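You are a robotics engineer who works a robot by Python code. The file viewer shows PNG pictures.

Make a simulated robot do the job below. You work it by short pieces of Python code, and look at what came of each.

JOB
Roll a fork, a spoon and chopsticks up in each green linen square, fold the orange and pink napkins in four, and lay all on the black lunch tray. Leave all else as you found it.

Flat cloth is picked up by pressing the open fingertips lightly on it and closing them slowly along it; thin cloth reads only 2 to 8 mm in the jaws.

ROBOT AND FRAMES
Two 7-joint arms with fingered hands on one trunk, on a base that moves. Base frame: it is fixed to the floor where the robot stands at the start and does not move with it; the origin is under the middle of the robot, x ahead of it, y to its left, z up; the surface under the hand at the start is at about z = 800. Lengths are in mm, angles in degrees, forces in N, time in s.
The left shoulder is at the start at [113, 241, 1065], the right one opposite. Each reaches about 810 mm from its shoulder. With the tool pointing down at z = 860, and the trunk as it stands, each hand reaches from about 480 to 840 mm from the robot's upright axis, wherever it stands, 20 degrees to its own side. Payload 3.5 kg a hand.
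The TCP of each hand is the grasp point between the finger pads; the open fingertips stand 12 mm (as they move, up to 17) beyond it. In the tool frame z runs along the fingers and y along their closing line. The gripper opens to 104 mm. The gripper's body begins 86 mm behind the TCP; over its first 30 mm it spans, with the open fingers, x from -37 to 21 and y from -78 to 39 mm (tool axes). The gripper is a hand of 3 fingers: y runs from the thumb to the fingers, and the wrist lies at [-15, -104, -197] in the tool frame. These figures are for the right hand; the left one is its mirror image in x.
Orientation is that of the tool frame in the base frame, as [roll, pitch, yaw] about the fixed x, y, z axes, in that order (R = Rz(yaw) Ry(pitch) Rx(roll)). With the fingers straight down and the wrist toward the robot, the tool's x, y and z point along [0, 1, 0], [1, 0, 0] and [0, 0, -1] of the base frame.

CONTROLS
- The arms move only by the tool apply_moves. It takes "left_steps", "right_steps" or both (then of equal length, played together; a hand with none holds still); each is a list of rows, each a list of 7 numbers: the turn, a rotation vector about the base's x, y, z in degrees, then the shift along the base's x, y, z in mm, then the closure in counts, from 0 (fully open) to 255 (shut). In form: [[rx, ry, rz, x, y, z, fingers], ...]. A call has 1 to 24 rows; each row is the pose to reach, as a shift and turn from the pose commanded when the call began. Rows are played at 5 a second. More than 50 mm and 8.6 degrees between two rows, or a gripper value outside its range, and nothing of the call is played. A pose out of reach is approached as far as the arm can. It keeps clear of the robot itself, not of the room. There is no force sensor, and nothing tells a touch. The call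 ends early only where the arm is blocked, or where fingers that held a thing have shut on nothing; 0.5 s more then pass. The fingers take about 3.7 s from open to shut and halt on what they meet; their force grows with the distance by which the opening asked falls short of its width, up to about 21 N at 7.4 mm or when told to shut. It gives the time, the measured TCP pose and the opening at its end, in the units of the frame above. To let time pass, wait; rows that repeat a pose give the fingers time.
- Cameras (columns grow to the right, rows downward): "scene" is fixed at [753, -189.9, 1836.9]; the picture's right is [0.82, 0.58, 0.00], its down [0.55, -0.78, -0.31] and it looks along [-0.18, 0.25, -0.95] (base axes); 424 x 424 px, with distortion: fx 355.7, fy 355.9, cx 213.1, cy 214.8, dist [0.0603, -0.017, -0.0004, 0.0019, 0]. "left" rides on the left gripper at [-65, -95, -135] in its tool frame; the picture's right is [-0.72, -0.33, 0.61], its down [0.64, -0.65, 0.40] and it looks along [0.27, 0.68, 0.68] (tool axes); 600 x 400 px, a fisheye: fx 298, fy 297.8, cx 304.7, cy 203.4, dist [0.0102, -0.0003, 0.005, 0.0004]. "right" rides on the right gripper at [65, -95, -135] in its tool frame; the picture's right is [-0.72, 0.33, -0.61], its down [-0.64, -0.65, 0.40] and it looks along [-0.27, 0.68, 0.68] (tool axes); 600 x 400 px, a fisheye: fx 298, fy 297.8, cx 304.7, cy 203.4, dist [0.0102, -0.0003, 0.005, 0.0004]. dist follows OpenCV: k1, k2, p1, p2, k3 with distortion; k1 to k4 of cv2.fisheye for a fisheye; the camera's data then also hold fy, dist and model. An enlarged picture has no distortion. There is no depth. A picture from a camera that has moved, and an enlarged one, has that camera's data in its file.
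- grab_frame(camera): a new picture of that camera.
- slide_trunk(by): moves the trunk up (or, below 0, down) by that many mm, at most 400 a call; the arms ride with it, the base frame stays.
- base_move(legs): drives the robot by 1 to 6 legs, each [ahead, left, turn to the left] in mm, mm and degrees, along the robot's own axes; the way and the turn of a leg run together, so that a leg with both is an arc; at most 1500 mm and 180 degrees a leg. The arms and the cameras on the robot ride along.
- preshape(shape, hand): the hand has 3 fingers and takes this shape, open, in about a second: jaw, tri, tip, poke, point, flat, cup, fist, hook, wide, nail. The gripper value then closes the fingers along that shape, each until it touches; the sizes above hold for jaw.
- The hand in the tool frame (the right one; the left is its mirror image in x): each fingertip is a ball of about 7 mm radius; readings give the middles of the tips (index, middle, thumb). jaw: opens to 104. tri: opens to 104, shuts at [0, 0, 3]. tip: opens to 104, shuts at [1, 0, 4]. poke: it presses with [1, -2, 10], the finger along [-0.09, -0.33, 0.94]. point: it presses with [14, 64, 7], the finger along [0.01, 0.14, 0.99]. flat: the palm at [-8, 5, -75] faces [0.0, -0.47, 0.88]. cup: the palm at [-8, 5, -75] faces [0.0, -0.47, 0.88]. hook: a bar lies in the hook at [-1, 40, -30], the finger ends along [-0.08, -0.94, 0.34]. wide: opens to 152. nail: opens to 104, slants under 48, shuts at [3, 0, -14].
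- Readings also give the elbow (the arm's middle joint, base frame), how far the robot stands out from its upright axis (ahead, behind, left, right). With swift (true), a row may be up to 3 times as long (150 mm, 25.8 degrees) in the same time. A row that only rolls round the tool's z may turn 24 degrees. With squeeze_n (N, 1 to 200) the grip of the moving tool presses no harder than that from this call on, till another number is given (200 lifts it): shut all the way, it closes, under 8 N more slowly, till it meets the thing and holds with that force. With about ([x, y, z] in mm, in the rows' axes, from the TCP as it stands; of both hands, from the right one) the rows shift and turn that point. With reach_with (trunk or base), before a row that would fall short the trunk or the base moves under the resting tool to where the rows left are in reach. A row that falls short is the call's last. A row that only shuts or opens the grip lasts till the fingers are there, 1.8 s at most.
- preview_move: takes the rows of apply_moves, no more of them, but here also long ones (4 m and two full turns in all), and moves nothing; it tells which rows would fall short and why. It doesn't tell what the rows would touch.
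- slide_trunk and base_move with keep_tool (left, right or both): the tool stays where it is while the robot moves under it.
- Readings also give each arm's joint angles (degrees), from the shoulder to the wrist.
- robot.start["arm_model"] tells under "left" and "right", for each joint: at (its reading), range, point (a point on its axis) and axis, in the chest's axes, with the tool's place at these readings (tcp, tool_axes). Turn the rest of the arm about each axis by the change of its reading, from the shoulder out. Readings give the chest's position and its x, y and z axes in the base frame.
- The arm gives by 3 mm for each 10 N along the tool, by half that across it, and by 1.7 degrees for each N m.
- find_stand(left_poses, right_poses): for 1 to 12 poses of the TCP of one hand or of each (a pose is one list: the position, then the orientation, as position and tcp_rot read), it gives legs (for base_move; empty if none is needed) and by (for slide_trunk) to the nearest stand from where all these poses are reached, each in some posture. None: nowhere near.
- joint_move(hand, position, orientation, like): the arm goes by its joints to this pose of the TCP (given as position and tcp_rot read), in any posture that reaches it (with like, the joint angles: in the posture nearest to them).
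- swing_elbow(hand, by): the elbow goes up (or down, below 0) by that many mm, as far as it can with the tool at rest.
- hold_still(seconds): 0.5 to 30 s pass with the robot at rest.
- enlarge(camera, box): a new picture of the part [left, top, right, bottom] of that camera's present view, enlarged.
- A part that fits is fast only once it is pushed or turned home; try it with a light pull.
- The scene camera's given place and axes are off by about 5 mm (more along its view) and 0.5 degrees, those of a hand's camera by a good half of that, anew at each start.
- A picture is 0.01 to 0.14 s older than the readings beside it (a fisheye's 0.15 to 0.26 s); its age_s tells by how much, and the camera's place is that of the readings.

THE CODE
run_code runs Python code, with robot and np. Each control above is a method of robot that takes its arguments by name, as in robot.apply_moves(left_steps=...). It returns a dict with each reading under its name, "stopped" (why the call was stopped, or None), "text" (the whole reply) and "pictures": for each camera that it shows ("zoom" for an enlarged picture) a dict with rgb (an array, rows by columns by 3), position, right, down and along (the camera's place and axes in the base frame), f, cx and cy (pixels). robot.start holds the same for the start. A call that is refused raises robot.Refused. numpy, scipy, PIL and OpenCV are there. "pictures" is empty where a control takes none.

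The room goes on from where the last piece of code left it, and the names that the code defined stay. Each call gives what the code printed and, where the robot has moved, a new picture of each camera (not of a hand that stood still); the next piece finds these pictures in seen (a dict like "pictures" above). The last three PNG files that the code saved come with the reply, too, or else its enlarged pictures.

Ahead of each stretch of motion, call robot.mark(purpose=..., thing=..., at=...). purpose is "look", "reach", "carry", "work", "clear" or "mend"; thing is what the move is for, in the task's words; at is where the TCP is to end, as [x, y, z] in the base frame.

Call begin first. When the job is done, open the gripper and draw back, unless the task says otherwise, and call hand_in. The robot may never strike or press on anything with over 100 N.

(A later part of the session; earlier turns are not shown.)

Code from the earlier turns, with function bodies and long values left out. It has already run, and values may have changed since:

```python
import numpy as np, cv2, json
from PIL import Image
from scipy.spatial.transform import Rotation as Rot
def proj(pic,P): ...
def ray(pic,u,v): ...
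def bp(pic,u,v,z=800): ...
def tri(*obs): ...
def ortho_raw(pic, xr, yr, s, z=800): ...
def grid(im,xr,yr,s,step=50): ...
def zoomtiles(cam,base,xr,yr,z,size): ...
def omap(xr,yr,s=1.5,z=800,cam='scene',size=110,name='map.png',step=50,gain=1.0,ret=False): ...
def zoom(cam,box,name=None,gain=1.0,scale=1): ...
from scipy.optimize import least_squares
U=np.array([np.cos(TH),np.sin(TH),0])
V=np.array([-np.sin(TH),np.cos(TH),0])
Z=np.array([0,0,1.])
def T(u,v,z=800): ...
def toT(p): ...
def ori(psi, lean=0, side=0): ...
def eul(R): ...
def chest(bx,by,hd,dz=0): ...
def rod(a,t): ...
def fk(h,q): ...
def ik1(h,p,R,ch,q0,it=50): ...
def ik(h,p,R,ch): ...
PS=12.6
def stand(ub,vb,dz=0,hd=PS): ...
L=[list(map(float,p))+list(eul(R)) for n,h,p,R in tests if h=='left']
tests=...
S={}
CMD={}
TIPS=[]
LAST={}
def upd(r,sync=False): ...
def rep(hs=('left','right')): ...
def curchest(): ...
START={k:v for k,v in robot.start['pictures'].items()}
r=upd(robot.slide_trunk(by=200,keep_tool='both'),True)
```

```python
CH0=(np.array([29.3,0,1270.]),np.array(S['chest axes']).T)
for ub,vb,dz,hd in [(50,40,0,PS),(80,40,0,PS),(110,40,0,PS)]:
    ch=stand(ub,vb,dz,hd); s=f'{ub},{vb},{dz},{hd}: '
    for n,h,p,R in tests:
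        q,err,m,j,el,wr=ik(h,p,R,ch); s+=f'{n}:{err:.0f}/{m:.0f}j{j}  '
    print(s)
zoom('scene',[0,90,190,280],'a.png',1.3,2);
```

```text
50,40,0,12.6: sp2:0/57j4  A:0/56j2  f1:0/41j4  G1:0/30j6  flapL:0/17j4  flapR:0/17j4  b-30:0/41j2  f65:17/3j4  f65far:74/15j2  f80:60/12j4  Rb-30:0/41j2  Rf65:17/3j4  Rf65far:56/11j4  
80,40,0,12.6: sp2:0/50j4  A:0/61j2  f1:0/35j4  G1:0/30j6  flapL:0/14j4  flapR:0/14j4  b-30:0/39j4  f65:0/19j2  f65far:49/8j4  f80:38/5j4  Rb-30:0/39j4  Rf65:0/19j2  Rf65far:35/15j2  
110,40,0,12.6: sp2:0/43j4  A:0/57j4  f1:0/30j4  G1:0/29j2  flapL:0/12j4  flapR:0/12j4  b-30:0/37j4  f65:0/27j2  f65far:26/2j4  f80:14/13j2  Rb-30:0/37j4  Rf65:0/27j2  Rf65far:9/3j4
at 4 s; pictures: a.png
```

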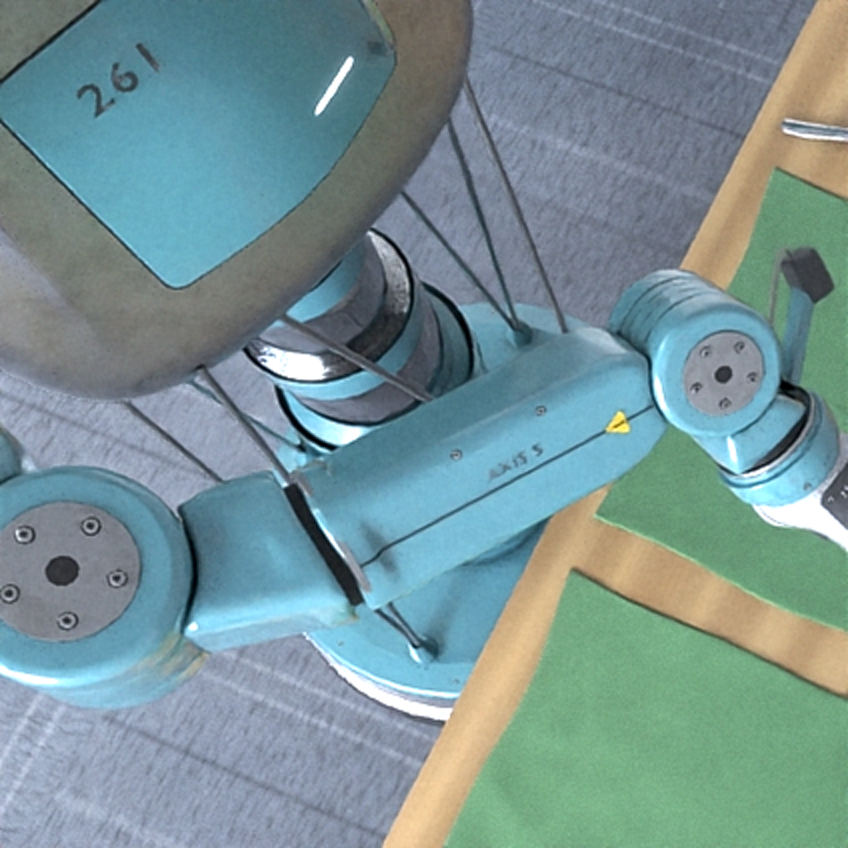

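```python
def base_to(ub,vb,hd=PS,**kw):
    x,y,h=S['robot x, y, heading']; p=T(ub,vb); d=p[:2]-[x,y]; dh=hd-h
    a=np.radians(h+dh/2); k=1 if abs(dh)<1e-3 else np.radians(dh/2)/np.sin(np.radians(dh/2))
    leg=[k*(np.cos(a)*d[0]+np.sin(a)*d[1]),k*(-np.sin(a)*d[0]+np.cos(a)*d[1]),dh]
    r=upd(robot.base_move(legs=[[float(v) for v in leg]],**kw),True)
    b=S['robot x, y, heading']; print('base',np.round(toT(b[:2])[:2],1),b[2],'stopped',r['stopped']); return r
robot.mark(purpose='reach',thing='spoon',at=[497,435,812])
r=base_to(100,40); rep(); print(r['text'])
```

```text
base [96.  41.1] 12.7 stopped None
left T [482.6 458.9 960.1] err [0. 0. 0.] rot err 0.0 gap 103.7 g 0 tips [[-5.6, 58.1, 3.3], [11.4, 58.4, 3.6], [-0.2, -58.6, 1.9]] q [-13, 47, 23, 125, 47, -75, 12] elb [ 114.  509. 1073.]
right T [666.1  60.5 949.1] err [0. 0. 0.] rot err 0.0 gap 103.7 g 0 tips [[5.7, 58.4, 3.6], [-10.9, 59.6, 3.4], [-0.2, -58.9, 1.8]] q [81, 6, -94, 75, 41, -72, 79] elb [ 442. -203. 1193.]
t 5.0 stopped None
t: 5.0
left_position: [370.9, 553.1, 960.1]
left_tcp_rot: [180.0, 0.1, 102.4]
left_finger_gap: 103.7
left_shape: jaw
left_fingertips: [[-5.6, 58.1, 3.3], [11.4, 58.4, 3.6], [-0.2, -58.6, 1.9]]
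left_joint angles: [-13.3, 47.1, 23.0, 125.0, 47.2, -75.0, 12.0]
left_elbow: [-0.0, 522.0, 1073.0]
right_position: [636.9, 204.4, 949.1]
right_tcp_rot: [-179.9, 0.2, 102.8]
right_finger_gap: 103.7
right_shape: jaw
right_fingertips: [[5.7, 58.4, 3.6], [-10.9, 59.6, 3.4], [-0.2, -58.9, 1.8]]
right_joint angles: [80.7, 5.9, -93.5, 74.9, 41.1, -71.6, 78.8]
right_elbow: [476.0, -102.0, 1193.0]
trunk travel left (down, up): [-364.0, 390.0]
robot x, y, heading: [84.7, 61.0, 12.7]
stands out: [640.0, 240.0, 540.0, 300.0]
chest position: [117.6, 67.8, 1269.9]
chest axes: [[0.9729, 0.2162, -0.0824], [-0.2169, 0.9762, -0.0005], [0.0803, 0.0184, 0.9966]]
at 5 s; pictures: scene, right, left
```

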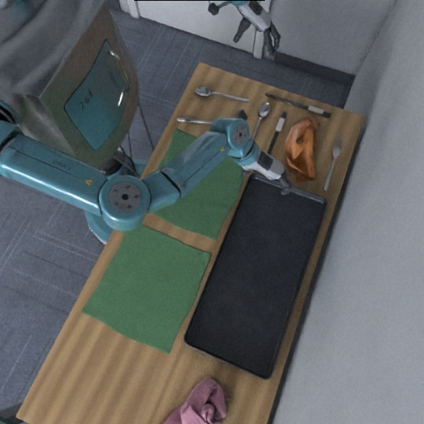

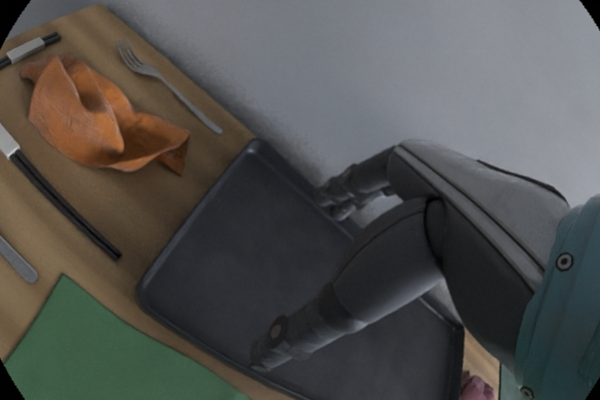

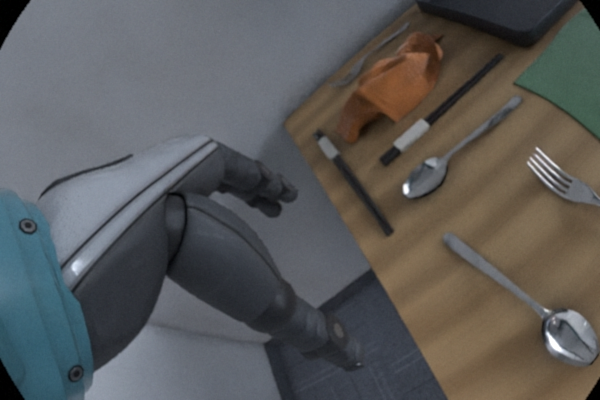

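```python
def orthoT(pic,ur,vr,s,z=800):
    us=ur[1]-np.arange(int((ur[1]-ur[0])*s))/s; vs=vr[1]-np.arange(int((vr[1]-vr[0])*s))/s
    A,B=np.meshgrid(us,vs,indexing='ij')
    uv=proj(pic,A[...,None]*U+B[...,None]*V+z*Z).astype(np.float32)
    im=cv2.remap(pic['rgb'],uv[...,0],uv[...,1],cv2.INTER_CUBIC)
    h,w=pic['rgb'].shape[:2]
    ok=(uv[...,0]>=1)&(uv[...,0]<=w-2)&(uv[...,1]>=1)&(uv[...,1]<=h-2)
    return im,ok
P1={k:v for k,v in seen.items()}
views=[('sc',START['scene']),('L0',START['left']),('L1',P1['left']),('R0',START['right']),('R1',P1['right'])]
feats={'g1FL':(596,188),'chopAtip':(646,158),'sp2end':(576,206),'sp1end':(514,389),'orC':(764,160),'chopBtip':(562,431),'g1FR':(595,-116)}
rows=[]
for n,(u,v) in feats.items():
    row=[]
    for vn,p in views:
        im,ok=orthoT(p,(u-20,u+20),(v-20,v+20),5,800); im=np.clip(im*1.5,0,255).astype(np.uint8)
        im=np.ascontiguousarray(im); cv2.line(im,(100,0),(100,200),(255,0,0),1); cv2.line(im,(0,100),(200,100),(255,0,0),1); cv2.rectangle(im,(0,0),(200,200),(0,0,0),1)
        cv2.putText(im,n+' '+vn,(3,14),0,0.45,(255,255,0),1); row.append(im)
    rows.append(np.hstack(row))
Image.fromarray(np.vstack(rows)).save('a.png')
```

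```text
at 5 s; pictures: a.png
```

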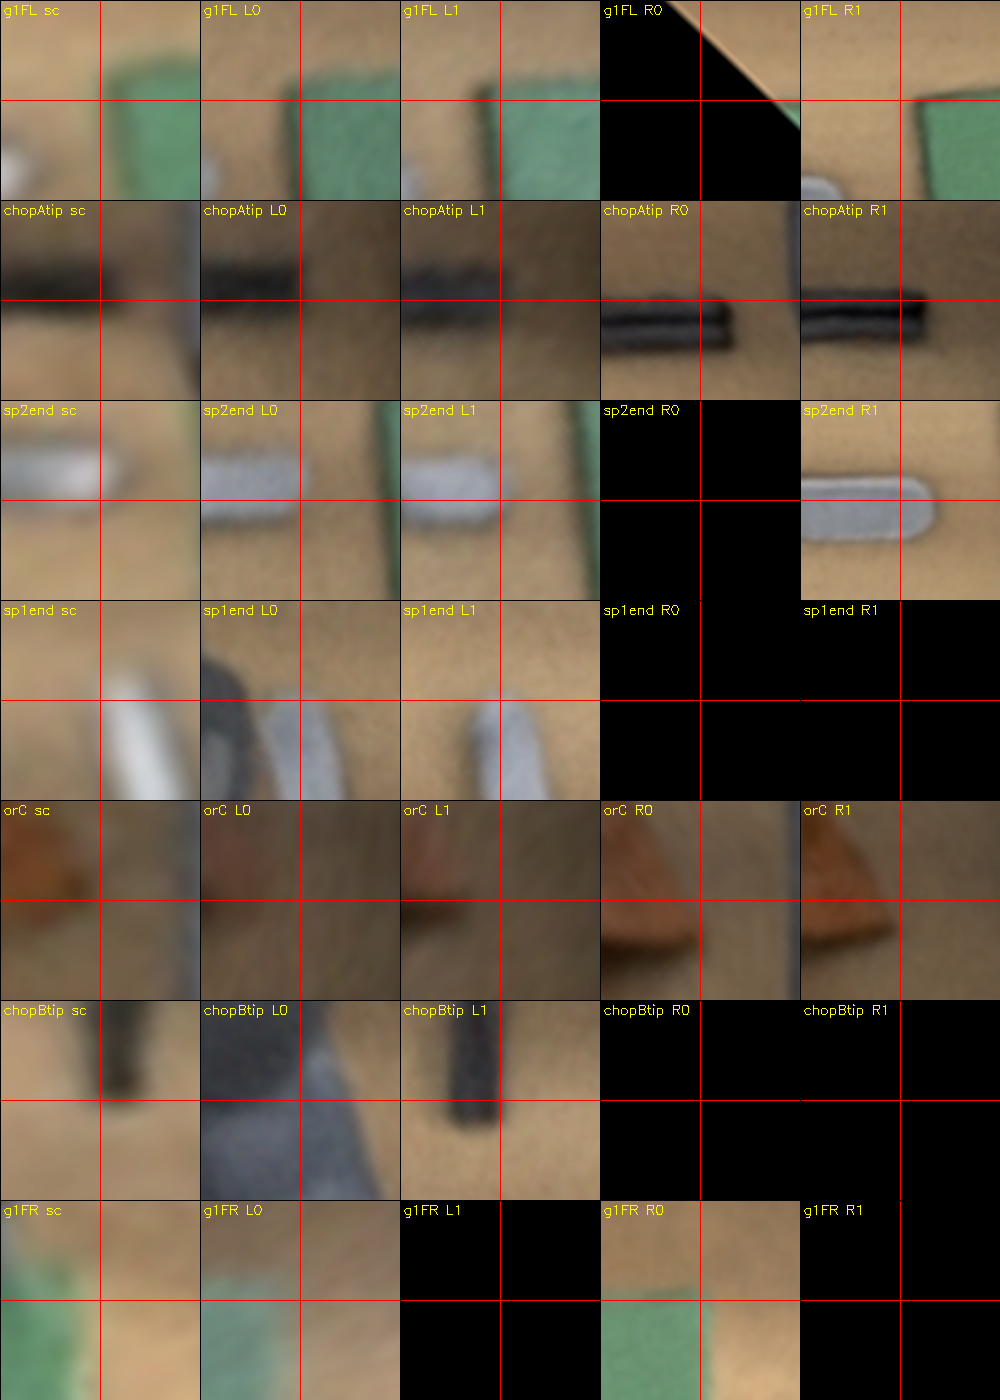

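```python
def tcp(h): return np.array(S[h+'_position'],float),Rot.from_euler('xyz',S[h+'_tcp_rot'],degrees=True).as_matrix()
def tipsW(h):
    p,R=tcp(h); return p+np.array(S[h+'_fingertips'])@R.T
ims=[]; TZ={}
for h in('left','right'):
    row=[]
    for i,tp in enumerate([tipsW(h)[:2].mean(0),tipsW(h)[2]]):
        c=proj(P1[h],tp); z=zoom(h,[c[0]-35,min(c[1]-35,330),c[0]+35,min(c[1]+35,400)]); TZ[h,i]=z
        im=np.ascontiguousarray(np.clip(z['rgb']*2.2,0,255).astype(np.uint8))
        for t in tipsW(h):
            d=t-z['position']; d/=np.linalg.norm(d); a=np.cross(d,Z); a/=np.linalg.norm(a); b=np.cross(d,a)
            pts=proj(z,np.array([t+7*(a*np.cos(w)+b*np.sin(w)) for w in np.linspace(0,6.28,24)]))
            for q in pts: cv2.circle(im,(int(q[0]),int(q[1])),1,(255,0,0),-1)
        row.append(im)
    ims.append(np.hstack(row))
Image.fromarray(np.vstack(ims)).save('a.png')
```

```text
at 5 s; pictures: a.png
```

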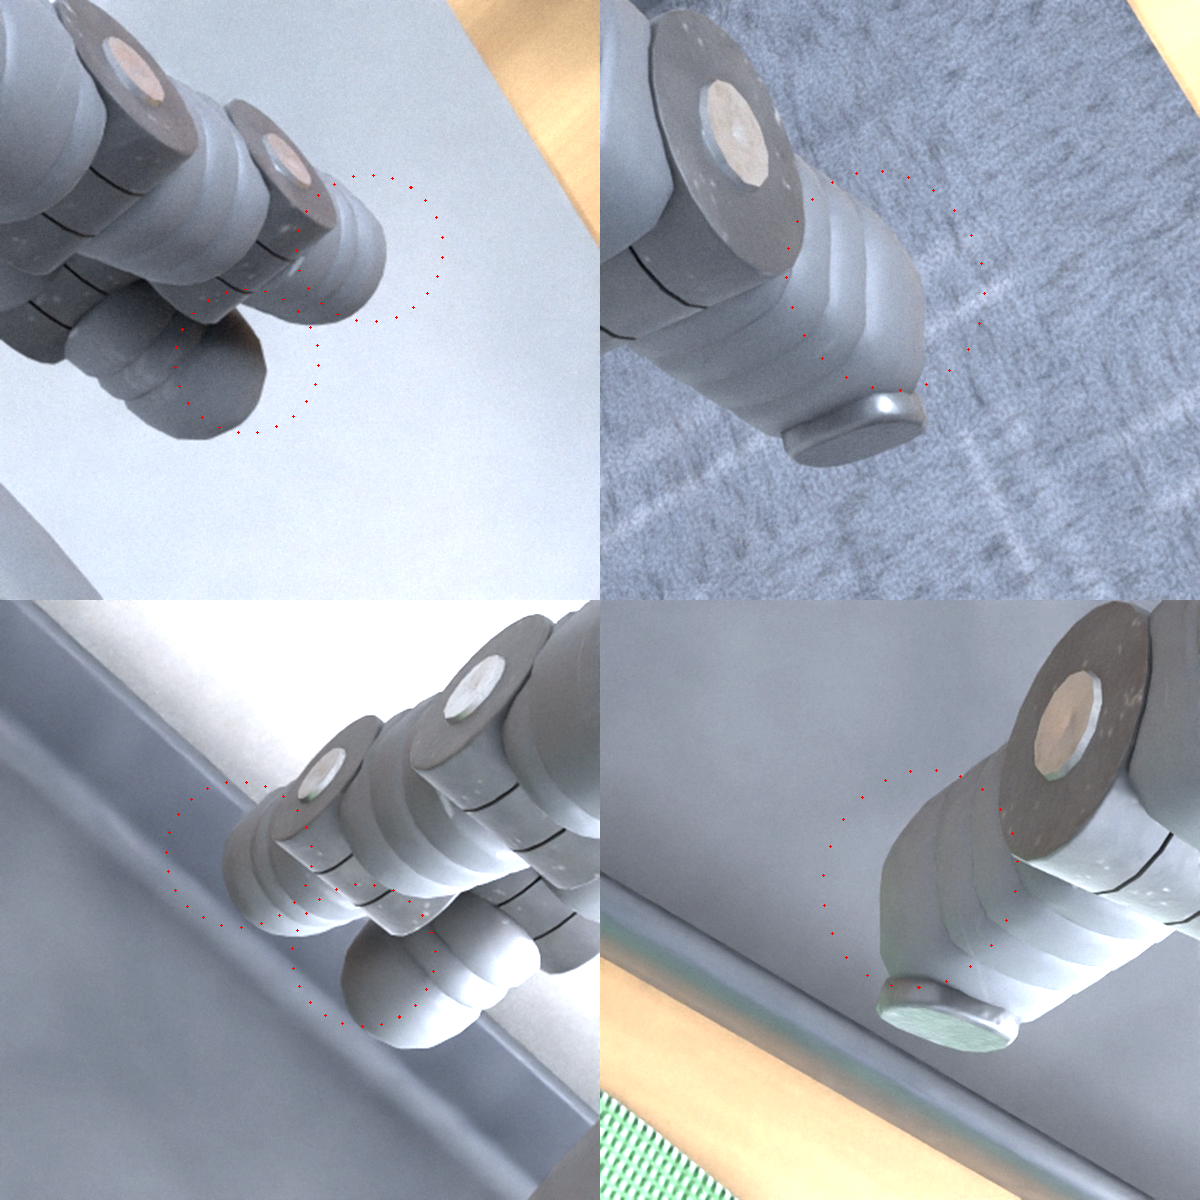

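```python
CAMT={'left':(np.array([-65,-95,-135.]),),'right':(np.array([65,-95,-135.]),)}
CAL={'scene':np.zeros(6),'left':np.zeros(6),'right':np.zeros(6)}
def fix(pic,cam,cal=None):
    c=(cal or CAL)[cam]; M=np.stack([pic['right'],pic['down'],pic['along']],1)
    B=pic.get('_B',M)
    Rw=B@cv2.Rodrigues(np.radians(c[3:]))[0]@B.T
    o=dict(pic); o['position']=np.asarray(pic['position'])+B@c[:3]; M2=Rw@M
    o['right'],o['down'],o['along']=M2.T; return o
def axes(p): return np.stack([p['right'],p['down'],p['along']],1)
for (h,i),z in TZ.items(): z['_B']=axes(P1[h])
VW={n:(p,{'s':'scene','L':'left','R':'right'}[n[0]]) for n,p in views}
clicks={'g1FL':(3,{'sc':(103,70),'L0':(87,82),'L1':(78,86),'R1':(118,98)}),'chopAtip':(3,{'sc':(118,88),'L0':(103,88),'L1':(106,96),'R0':(130,123),'R1':(125,117)}),
'sp2end':(2,{'sc':(122,72),'L0':(108,87),'L1':(108,92),'R1':(135,110)}),'sp1end':(2,{'sc':(122,72),'L0':(98,88),'L1':(100,92)}),'chopBtip':(3,{'sc':(117,105),'L1':(76,127)}),'g1FR':(3,{'sc':(72,62),'L0':(78,78),'R0':(103,88)})}
OBS=[]
for n,(hz,d) in clicks.items():
    u,v=feats[n]; OBS.append((n,hz,[(VW[k][0],VW[k][1],proj(VW[k][0],T(u+(100-c[1])/5,v+(100-c[0])/5))) for k,c in d.items()]))
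for n,hz,d in [('g2FL',3,{'sc':(622,-17),'R0':(620,-24)}),('g2FR',3,{'sc':(689,-309),'R0':(687,-322)}),('g1NL',3,{'sc':(283,258),'L0':(271,263)}),('f1end',2,{'sc':(266,292),'L0':(254,295)})]:
    OBS.append((n,hz,[(VW[k][0],VW[k][1],proj(VW[k][0],np.array([c[0],c[1],800.]))) for k,c in d.items()]))
KN=[(TZ['left',0],'left',(316,252),tipsW('left')[0]),(TZ['left',0],'left',(195,368),tipsW('left')[1]),(TZ['right',0],'right',(295,264),tipsW('right')[0]),(TZ['right',0],'right',(412,377),tipsW('right')[1])]
def BA():
    def res(x):
        cal={'scene':x[0:6],'left':x[6:12],'right':x[12:18]}; zt=800+x[18]; r=[]
        for n,hz,ob in OBS:
            pts=np.array([bp(fix(p,c,cal),*uv,zt+hz) for p,c,uv in ob]); r+=list(((pts-pts.mean(0))[:,:2]).ravel()/0.9)
        for p,c,uv,P in KN:
            o,d=ray(fix(p,c,cal),*uv); e=P-o; r+=list((e-d*(e@d))/0.8)
        r+=list(x[0:6]/[5,5,8,.5,.5,.5])+list(x[6:12]/[3,3,3,.3,.3,.3])+list(x[12:18]/[3,3,3,.3,.3,.3])+[x[18]/10]
        return np.array(r)
    s=least_squares(res,np.zeros(19)); C=np.linalg.inv(s.jac.T@s.jac)
    print(np.round(s.x,2),'rms',np.sqrt(np.mean(s.fun**2)),'sd z',np.sqrt(C[18,18])); return s.x
x=BA(); CAL={'scene':x[0:6],'left':x[6:12],'right':x[12:18]}; ZT=800+x[18]
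for n,hz,ob in OBS: print(n,[np.round(toT(bp(fix(p,c),*uv,ZT+hz))[:2],1).tolist() for p,c,uv in ob])
```

```text
[ 4.08 -1.25 -8.95  0.04 -0.54  0.12  3.98 -0.51  1.67 -0.11  0.21 -0.07
 -4.44 -1.72  0.52 -0.1  -0.04  0.16 -3.55] rms 0.7829340286139564 sd z 1.9017301286983588
g1FL [[595.5, 188.8], [595.1, 188.6], [595.9, 191.0], [596.1, 188.6]]
chopAtip [[642.3, 155.4], [643.2, 155.8], [643.4, 155.9], [641.8, 155.2], [641.9, 157.3]]
sp2end [[574.8, 203.7], [575.1, 201.9], [575.6, 202.2], [573.9, 203.4]]
sp1end [[512.0, 388.3], [513.3, 385.3], [513.8, 385.6]]
chopBtip [[553.9, 430.6], [553.7, 431.9]]
g1FR [[596.3, -111.2], [595.5, -110.7], [597.1, -111.6]]
g2FL [[597.0, -153.4], [599.3, -153.3]]
g2FR [[599.0, -455.8], [598.6, -455.4]]
g1NL [[322.9, 192.5], [320.7, 195.0]]
f1end [[313.2, 230.3], [311.0, 229.5]]
at 5 s; pictures: none, as the robot has not moved
```

```python
from scipy.spatial.transform import Slerp
def grab(cam): return fix(robot.grab_frame(camera=cam)['pictures'][cam],cam)
def zoomc(cam,box,base=None):
    z=robot.enlarge(camera=cam,box=[int(b) for b in box])['pictures']['zoom']
    if base is not None: z['_B']=axes(base)
    return fix(z,cam)
def save(im,name,gain=1.0,scale=1):
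    im=np.clip(im.astype(float)*gain,0,255).astype(np.uint8)
    if scale!=1: im=cv2.resize(im,None,fx=scale,fy=scale,interpolation=cv2.INTER_CUBIC)
    Image.fromarray(im).save(name)
def tmap(ur,vr,s=2,z=None,cam='scene',size=110,name='map.png',step=50,gain=1.25):
    z=ZT if z is None else z
    base=grab(cam); im,ok=orthoT(base,ur,vr,s,z); im[~ok]=0
    if size:
        A,B=np.meshgrid(np.linspace(*ur,30),np.linspace(*vr,30))
        uv=proj(base,A[...,None]*U+B[...,None]*V+z*Z).reshape(-1,2); h,w=base['rgb'].shape[:2]
        uv=uv[(uv[:,0]>-5)&(uv[:,0]<w+5)&(uv[:,1]>-5)&(uv[:,1]<h+5)]
        if len(uv):
            lo=np.maximum(uv.min(0)-3,0); hi=np.minimum(uv.max(0)+3,[w,h]); ov=8 if cam=='scene' else size//5
            nx=max(1,int(np.ceil((hi[0]-lo[0]-ov)/(size-ov)))); ny=max(1,int(np.ceil((hi[1]-lo[1]-ov)/(size-ov))))
            for a in np.linspace(lo[0],max(lo[0],hi[0]-size),nx):
                for b in np.linspace(lo[1],max(lo[1],hi[1]-size),ny):
                    a=min(a,w-size); b=min(b,h-size)
                    if ((uv[:,0]>a)&(uv[:,0]<a+size)&(uv[:,1]>b)&(uv[:,1]<b+size)).sum()<4: continue
                    t=zoomc(cam,[int(a),int(b),int(a)+size,int(b)+size],base); q,o=orthoT(t,ur,vr,s,z); im[o]=q[o]
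    im=np.clip(im.astype(float)*gain,0,255).astype(np.uint8)
    Image.fromarray(grid(im,ur,vr,s,step)).save(name); return im
def look(cam,P,size=150,name='a.png',gain=1.5,scale=None):
    base=grab(cam); c=proj(base,P); h,w=base['rgb'].shape[:2]
    a=np.clip(c[0]-size/2,0,w-size); b=np.clip(c[1]-size/2,0,h-size)
    z=zoomc(cam,[int(a),int(b),int(a)+size,int(b)+size],base)
    if name: save(z['rgb'],name,gain,scale or (2 if cam=='scene' else 1.5))
    return z
def G(gap): return float(np.clip((104-gap)/104*255,0,255))
def mkpath(h,wps,n=None,v=35.,w=6.5,gs=16.,blend=True):
    # wps: list of (pos,R,grip[,rows]); None keeps. returns list of absolute poses
    p,R,g=CMD[h]; out=[]
    for wp in wps:
        p2=p if wp[0] is None else np.array(wp[0],float); R2=R if wp[1] is None else wp[1]; g2=g if wp[2] is None else wp[2]
        rv=Rot.from_matrix(R2@R.T).as_rotvec()
        k=wp[3] if len(wp)>3 else max(1,int(np.ceil(max(np.linalg.norm(p2-p)/v,np.degrees(np.linalg.norm(rv))/w,abs(g2-g)/gs)-1e-6)))
        for i in range(1,k+1):
            f=i/k; out.append([p+(p2-p)*f,Rot.from_rotvec(rv*f).as_matrix()@R,g+(g2-g)*f])
        p,R,g=p2,R2,g2
    return out
def rows_of(h,path,ref=None):
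    p0,R0=(ref or CMD[h])[:2]
    return [[*map(float,np.degrees(Rot.from_matrix(R@R0.T).as_rotvec())),*map(float,p-p0),float(np.clip(round(g),0,255))] for p,R,g in path]
def play(L=None,R=None,check=True,quiet=False,**kw):
    P={h:list(p) for h,p in(('left',L),('right',R)) if p}
    n=max(len(p) for p in P.values())
    for p in P.values(): p+=[p[-1]]*(n-len(p))
    nch=int(np.ceil(n/24)); cuts=np.linspace(0,n,nch+1).round().astype(int)
    for a,b in zip(cuts[:-1],cuts[1:]):
        args={h+'_steps':rows_of(h,p[a:b]) for h,p in P.items()}
        if check:
            t=robot.preview_move(**args)['text']
            if not previewok(t): print('PREVIEW',a,b,t); return None
        r=robot.apply_moves(**args,**kw)
        for h,p in P.items(): CMD[h]=[p[b-1][0].copy(),p[b-1][1].copy(),p[b-1][2]]
        upd(r)
        if r['stopped'] or 'short' in r['text']:
            print('STOP',r['text'][:900]); rep(P.keys())
            for h in P: upd(r,h)
            return None
    if not quiet: rep(P.keys())
    return r
pl=mkpath('left',[(T(580,316,850),ori(9),G(32))]); pr=mkpath('right',[(T(420,-170,950),ori(PS,0,-15),G(60))])
print(robot.preview_move(left_steps=rows_of('left',pl))['text']); print(robot.preview_move(right_steps=rows_of('right',pr)))
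tmap((300,720),(140,470),s=2.8,cam='left',size=200,name='b.png',gain=1.6,step=20);
```

```text
every row is in reach
left fingertips at the last pose, as now bent (base frame): [[555.0, 438.0, 847.0], [553.0, 454.0, 846.0], [439.0, 425.0, 848.0]]
{'stopped': None, 'text': 'right hand would fall short: row 9, 10 (row 9: joint 4 at its end (1 is at the shoulder); short by 7.0 mm and 0.0 degrees; the last pose is in reach with the trunk moved by 50.0 mm; with reach_with the robot looks for a place from which the rows are in reach)\nright fingertips at the last pose, as now bent (base frame): [[502.0, -56.0, 949.0], [506.0, -71.0, 944.0], [389.0, -87.0, 948.0]]', 'right hand would fall short': 'row 9, 10 (row 9: joint 4 at its end (1 is at the shoulder); short by 7.0 mm and 0.0 degrees; the last pose is in reach with the trunk moved by 50.0 mm; with reach_with the robot looks for a place from which the rows are in reach)', 'right fingertips at the last pose, as now bent (base frame)': [[502.0, -56.0, 949.0], [506.0, -71.0, 944.0], [389.0, -87.0, 948.0]], 'pictures': {}}
at 5 s; pictures: scene, b.png
```

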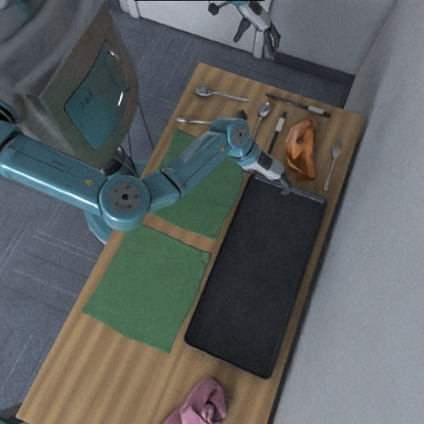

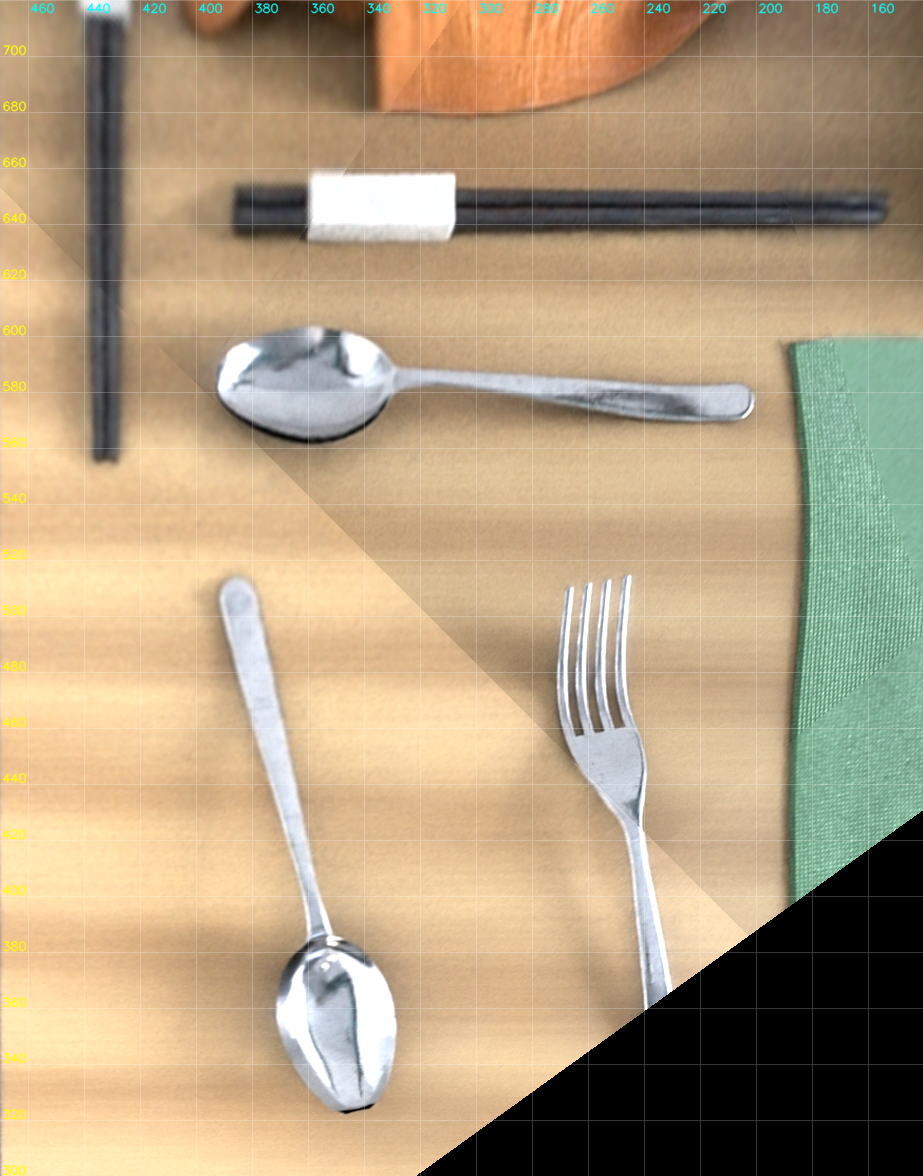

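```python
def previewok(t): return 'every row is in reach' in t and 'would' not in t
robot.mark(purpose='reach',thing='spoon',at=T(576.5,302,812).tolist())
pl=mkpath('left',[(T(576.5,302,845),ori(12.2),G(30),11)]); pr=mkpath('right',[(T(500,-200,920),ori(PS,0,-12),G(60),11)])
r=play(pl,pr)
tmap((520,700),(180,400),s=4,cam='left',size=200,name='b.png',gain=1.6,step=20);
```

```text
left T [576.6 301.9 845.7] err [ 0.1 -0.1  0.7] rot err 0.2 gap 33.5 g 181 tips [[-6.0, 22.3, 3.6], [11.7, 22.0, 4.3], [-0.4, -25.1, 2.3]] q [12, 26, -16, 106, 14, -70, 22] elb [211. 406. 999.]
right T [ 499.5 -199.8  920.7] err [-0.5  0.2  0.7] rot err 0.4 gap 58.7 g 108 tips [[6.4, 37.2, 4.3], [-11.0, 35.6, 3.6], [0.4, -36.1, 2.9]] q [68, 72, -97, 130, 24, -50, 87] elb [ 256. -477. 1211.]
t 7.7 stopped None
at 8 s; pictures: scene, right, left, b.png
```

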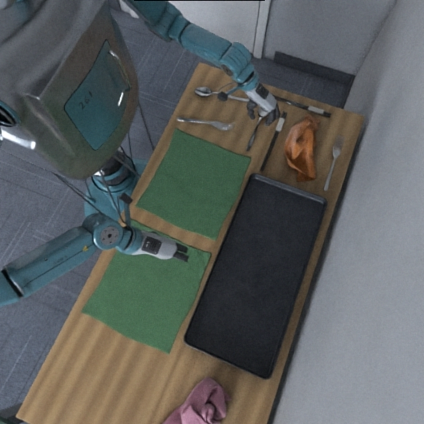

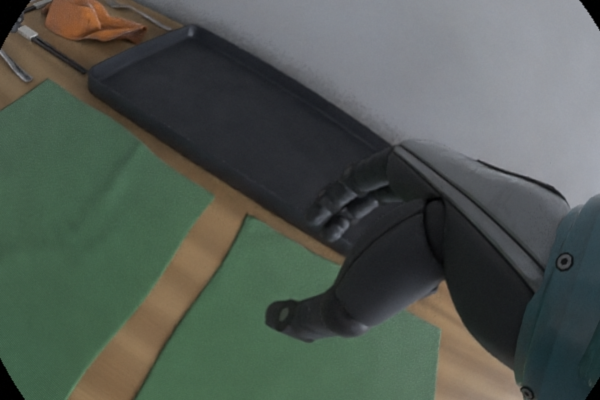

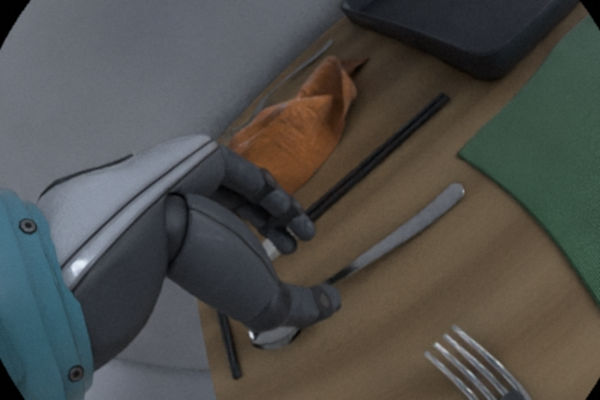

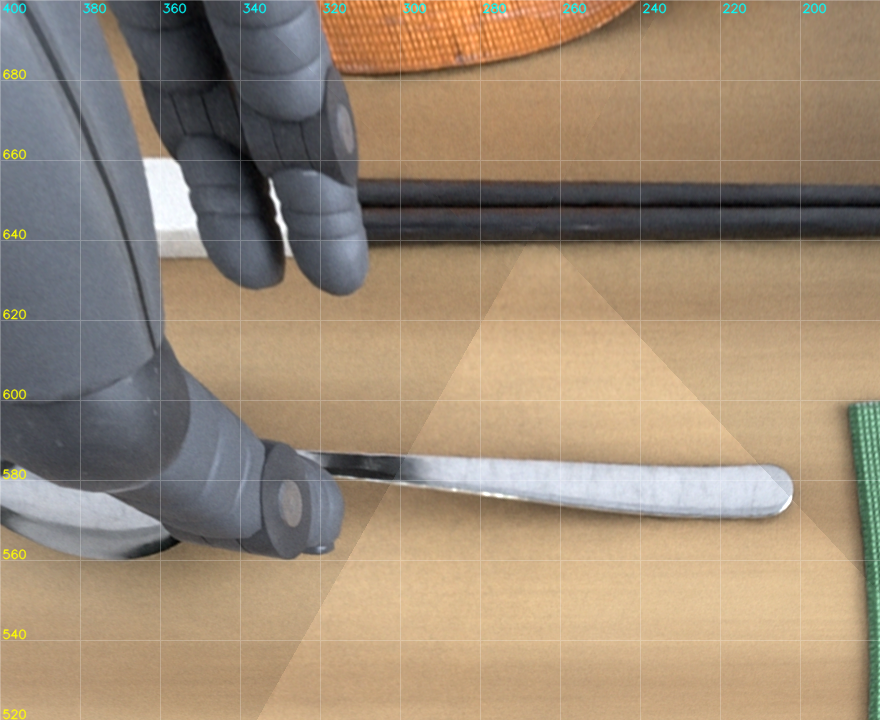

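```python
P2=dict(seen)
f2={'g1FL':(596,189),'chopAtip':(642,156),'sp2end':(575,203),'chopBtip':(554,431),'g1FR':(596,-111),'g2FL':(598,-153),'g2FR':(599,-456)}
rows=[]
for cam in('left','right'):
    row=[]
    for n,(u,v) in f2.items():
        im,ok=orthoT(fix(P2[cam],cam),(u-16,u+16),(v-16,v+16),5,ZT+2); im=np.ascontiguousarray(np.clip(im*1.6,0,255).astype(np.uint8))
        cv2.line(im,(80,0),(80,160),(255,0,0),1); cv2.line(im,(0,80),(160,80),(255,0,0),1); cv2.rectangle(im,(0,0),(160,160),(0,0,0),1)
        cv2.putText(im,n,(3,14),0,0.45,(255,255,0),1); row.append(im)
    rows.append(np.hstack(row))
Image.fromarray(np.vstack(rows)).save('a.png')
tmap((300,620),(-130,210),s=2.6,size=90,name='b.png');
```

```text
at 8 s; pictures: a.png, b.png
```

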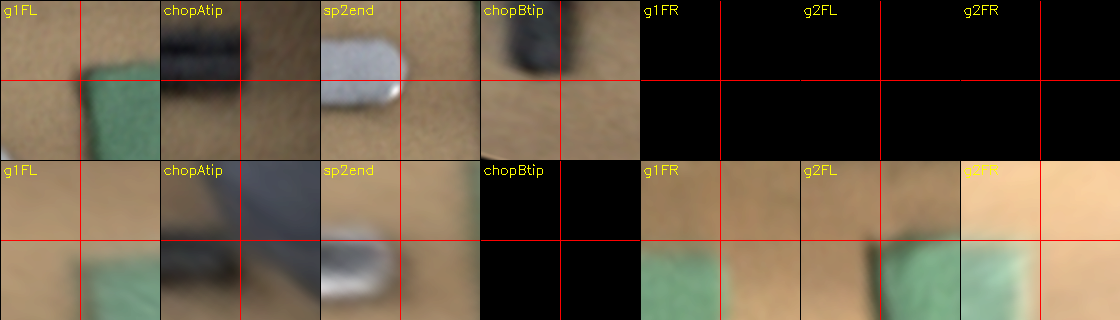

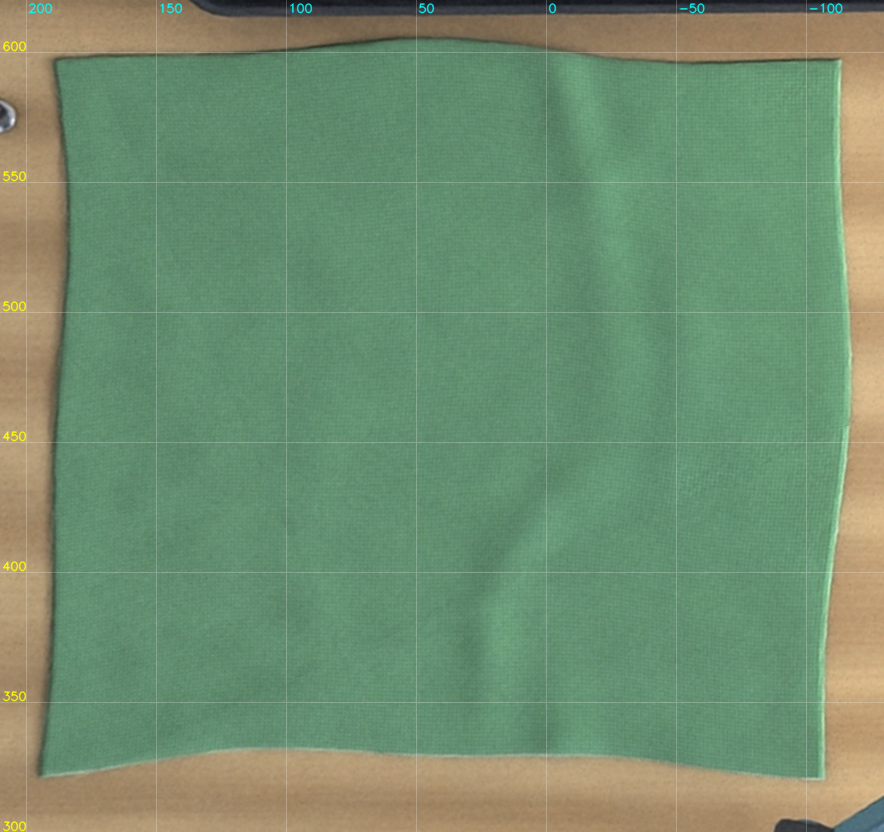

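```python
add={'left':{'g1FL':(84,68),'chopAtip':(88,65),'sp2end':(86,71),'chopBtip':(60,72)},'right':{'g1FL':(75,102),'chopAtip':(78,100),'sp2end':(72,102),'g1FR':(88,97),'g2FL':(74,84),'g2FR':(70,78)}}
for cam,d in add.items():
    for n,c in d.items():
        u,v=f2[n]; uv=proj(fix(P2[cam],cam),T(u+(80-c[1])/5,v+(80-c[0])/5,ZT+2))
        [o for o in OBS if o[0]==n][0][2].append((P2[cam],cam,uv))
x=BA(); CAL={'scene':x[0:6],'left':x[6:12],'right':x[12:18]}; ZT=800+x[18]
for n,hz,ob in OBS: print(n,[np.round(toT(bp(fix(p,c),*uv,ZT+hz))[:2],1).tolist() for p,c,uv in ob])
```

```text
[ 2.46 -0.71 -9.53  0.07 -0.43  0.27  4.18  1.1   2.79  0.22  0.09 -0.13
 -5.87 -1.2   0.12  0.04  0.47  0.64 -3.35] rms 1.0021238473795315 sd z 0.9444376211722917
g1FL [[596.6, 189.0], [596.2, 188.7], [596.6, 191.7], [598.1, 189.3], [597.6, 189.5], [595.9, 189.4]]
chopAtip [[643.3, 155.5], [644.5, 155.7], [644.2, 156.2], [645.2, 154.8], [643.7, 157.7], [643.8, 155.8], [642.2, 155.8]]
sp2end [[575.9, 204.0], [576.2, 202.1], [576.2, 203.0], [576.1, 204.2], [576.7, 202.8], [575.6, 205.3]]
sp1end [[513.6, 389.0], [514.4, 385.1], [514.6, 386.2]]
chopBtip [[555.7, 431.2], [554.6, 432.3], [555.6, 432.9]]
g1FR [[596.5, -111.2], [596.6, -111.3], [598.3, -111.9], [593.8, -113.1]]
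g2FL [[597.1, -153.4], [600.2, -153.7], [598.0, -152.3]]
g2FR [[598.1, -455.9], [597.3, -456.8], [597.1, -454.1]]
g1NL [[323.9, 193.5], [322.2, 196.1]]
f1end [[314.3, 231.4], [312.6, 230.4]]
at 8 s; pictures: none, as the robot has not moved
```

```python
ZT=796.7
r=play(mkpath('left',[(T(576.5,302,822),None,G(24),2),(T(576.5,302,809.5),None,G(20),2),(None,None,255,4),(None,None,255,1)]),squeeze_n=12)
if r:
    robot.mark(purpose='carry',thing='spoon',at=T(432,46,815).tolist())
    r=play(mkpath('left',[(T(576.5,302,825),None,None,2),(T(560,280,860),None,None,2)]))
look('left',tcp('left')[0],260,'a.png');
```

```text
left T [577.2 301.6 812.3] err [ 0.7 -0.4  2.8] rot err 0.3 gap 9.7 g 255 tips [[-5.5, 13.9, 4.2], [11.1, 7.8, 4.0], [-0.4, -11.7, 2.6]] q [10, 25, -16, 100, 13, -63, 21] elb [205. 399. 995.]
t 10.4 stopped None
left T [559.6 279.6 860.8] err [-0.4 -0.4  0.8] rot err 0.2 gap 0.0 g 255 tips [[-5.7, 4.7, 3.3], [10.9, 0.9, 3.2], [0.1, -5.6, 2.3]] q [10, 24, -16, 112, 11, -75, 24] elb [203. 397. 994.]
t 12.1 stopped None
at 12 s; pictures: scene, left, a.png
```

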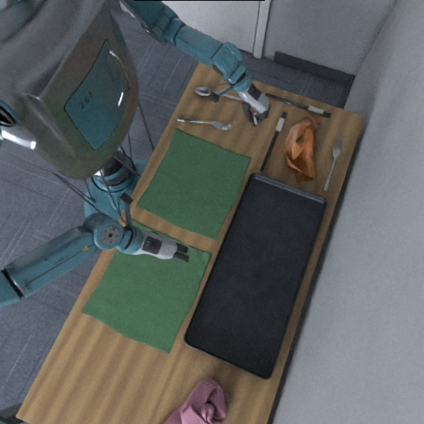

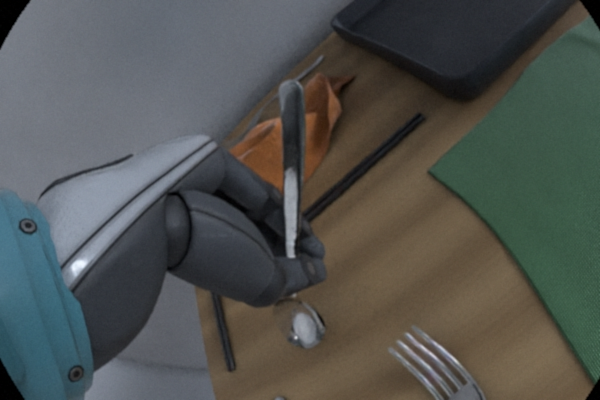

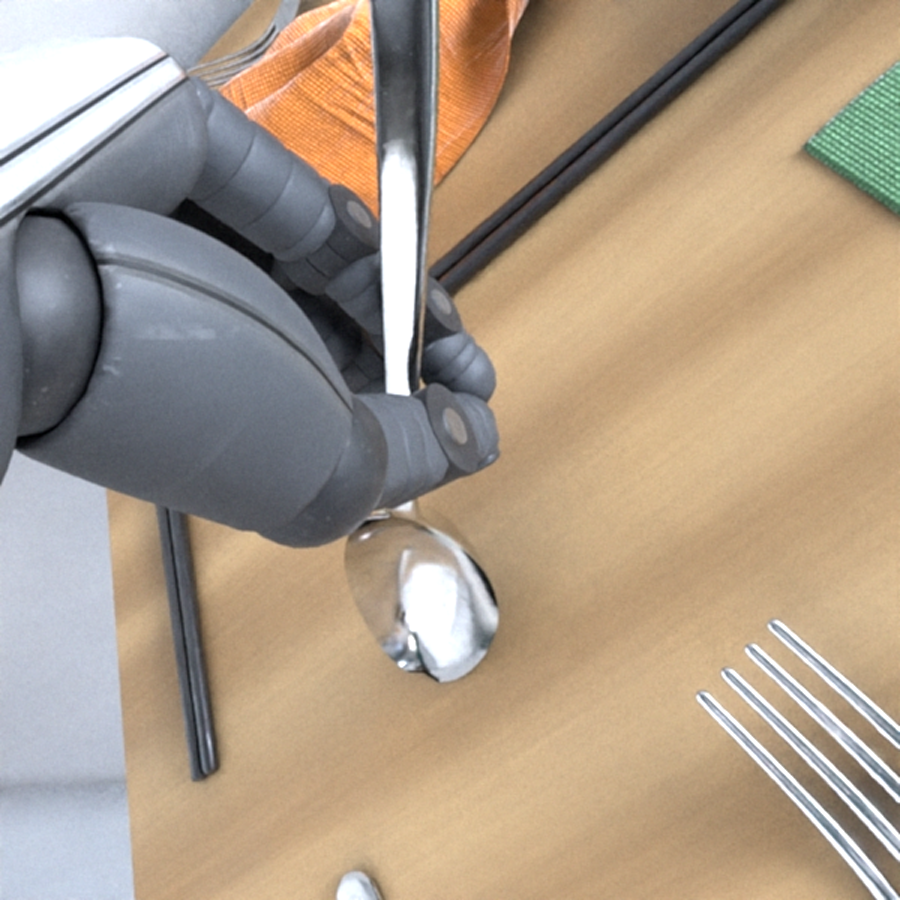

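```python
zs=look('scene',tcp('left')[0],80,'a.png',1.6)
zr=look('right',tcp('left')[0]+[0,0,-20],110,'b.png',2.0)
pl_=grab('left'); save(pl_['rgb'],'c.png',1.6,2)
print(np.round(proj(zs,tipsW('left'))*2))
```

```text
[[441. 459.]
 [448. 410.]
 [416. 430.]]
at 12 s; pictures: a.png, b.png, c.png
```

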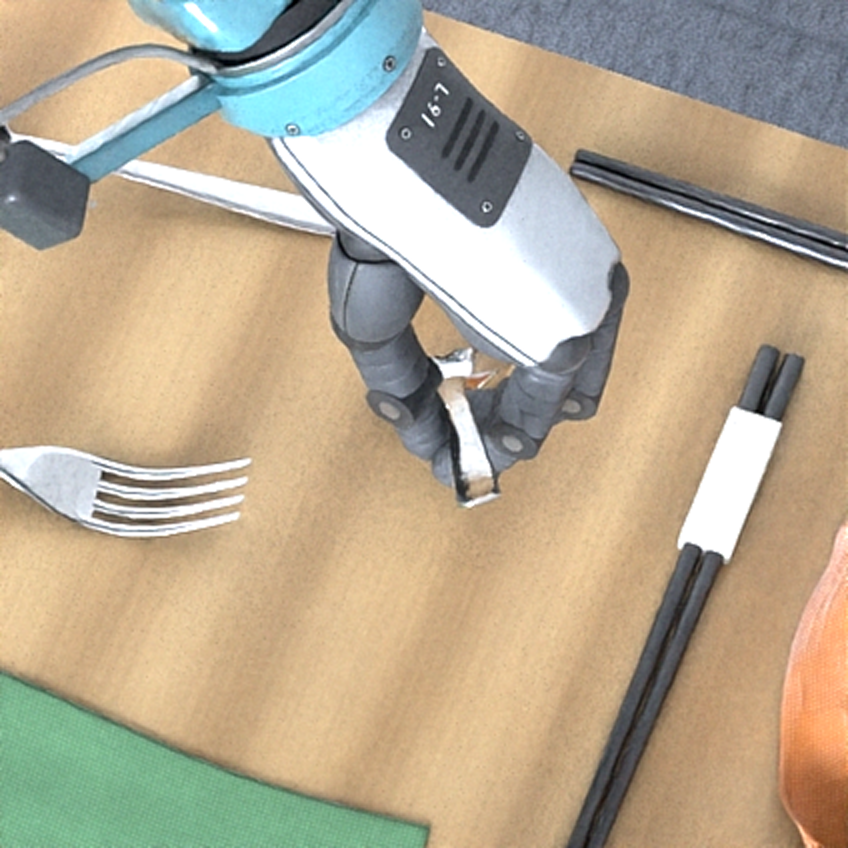

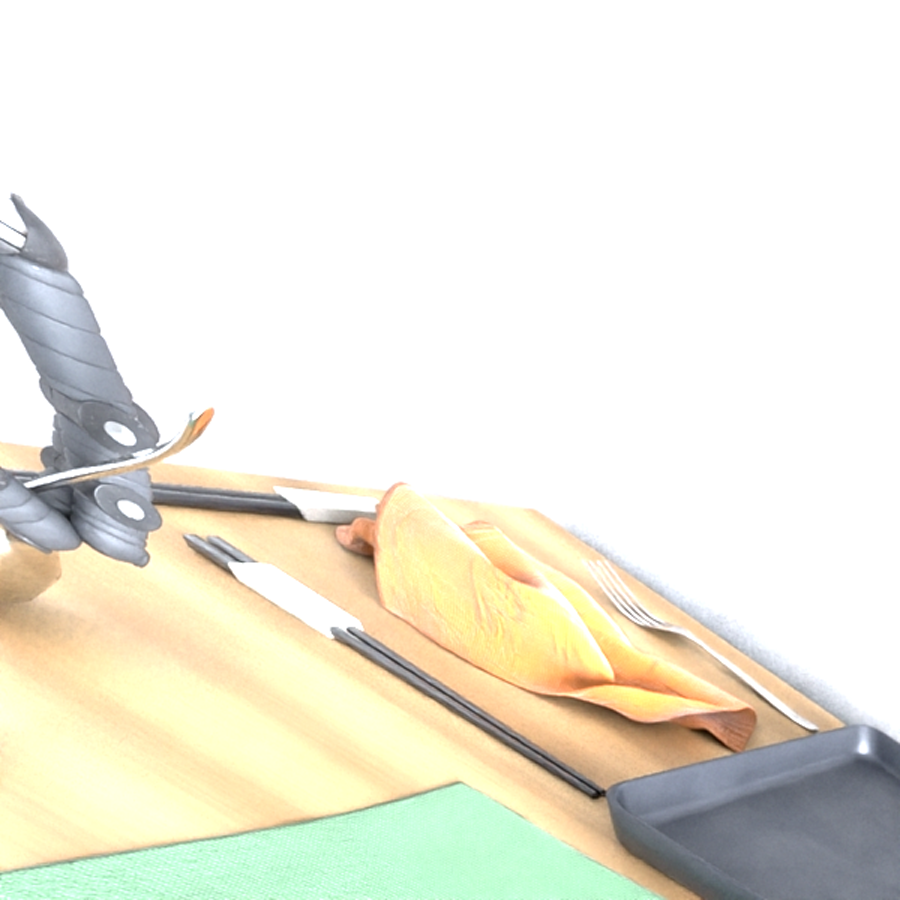

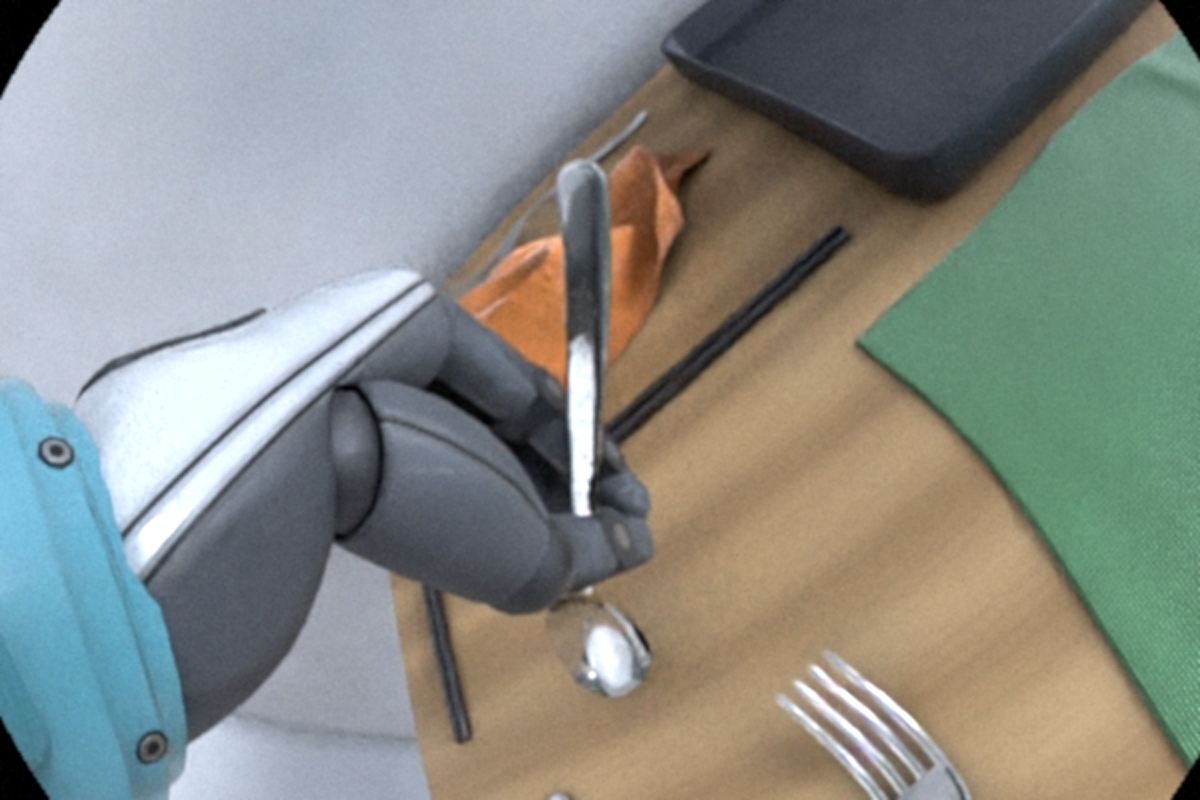

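```python
p,e=tri((zs,480/2,500/2),(zr,208/1.5,411/1.5),(pl_,583/2,162/2)); print('handle end',toT(p),e); hend=p
# bowl tip: on left-cam ray, 190 from handle end
o,d=ray(pl_,614/2,696/2)
for t in range(140,240,10):
    q=o+d*t; print(t,np.round(toT(q)),round(np.linalg.norm(q-hend)),np.round(proj(zs,q)*2),np.round(proj(zr,q)*1.5))
# chest panel corner
c0=(np.array([94.1,0,1070.2]),np.array(robot.start['chest axes']).T); c1=CH0
sc=fix(START['scene'],'scene')
zz0=dict(sc)
def f(x): return np.r_[proj(sc,c0[0]+c0[1]@x)-[74.5,187],proj(sc,c1[0]+c1[1]@x)-[39.9,154.6]]
s=least_squares(f,[100,-50,-150]); print(s.x,s.fun)
```

```text
handle end [589.94924164 218.34123758 926.08249157] [3.8, 5.8, 3.9]
140 [507. 289. 879.] 119 [285. 313.] [-386.  366.]
150 [510. 294. 871.] 123 [299. 318.] [-341.  398.]
160 [513. 300. 863.] 128 [313. 323.] [-300.  427.]
170 [516. 305. 855.] 134 [327. 328.] [-263.  453.]
180 [519. 310. 847.] 140 [341. 333.] [-228.  478.]
190 [522. 316. 839.] 147 [354. 337.] [-197.  500.]
200 [525. 321. 832.] 154 [368. 342.] [-167.  521.]
210 [528. 326. 824.] 161 [381. 347.] [-140.  540.]
220 [531. 331. 816.] 169 [394. 351.] [-115.  558.]
230 [534. 337. 808.] 176 [406. 355.] [-91. 575.]
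[ 109.7842724   -92.60840609 -272.28489113] [-0.25881775  0.30176497  0.21071793 -0.25219088]
at 12 s; pictures: none, as the robot has not moved
```

```python
robot.mark(purpose='mend',thing='spoon',at=T(568,292,815).tolist())
r=play(mkpath('left',[(T(568,292,815),None,None,4),(None,None,G(28),1)]))
tmap((500,680),(160,420),s=4,cam='left',size=200,name='b.png',gain=1.6,step=20);
zr=look('right',tcp('left')[0],70,'a.png',1.5)
zs=look('scene',tcp('left')[0],80,'c.png',1.5)
```

```text
left T [568.2 291.7 815.6] err [ 0.2 -0.3  0.6] rot err 0.2 gap 28.4 g 186 tips [[-6.2, 21.3, 4.6], [11.0, 21.9, 3.9], [0.2, -22.2, 3.4]] q [9, 24, -17, 103, 11, -65, 23] elb [199. 395. 992.]
t 13.9 stopped None
at 14 s; pictures: scene, left, b.png, a.png, c.png
```

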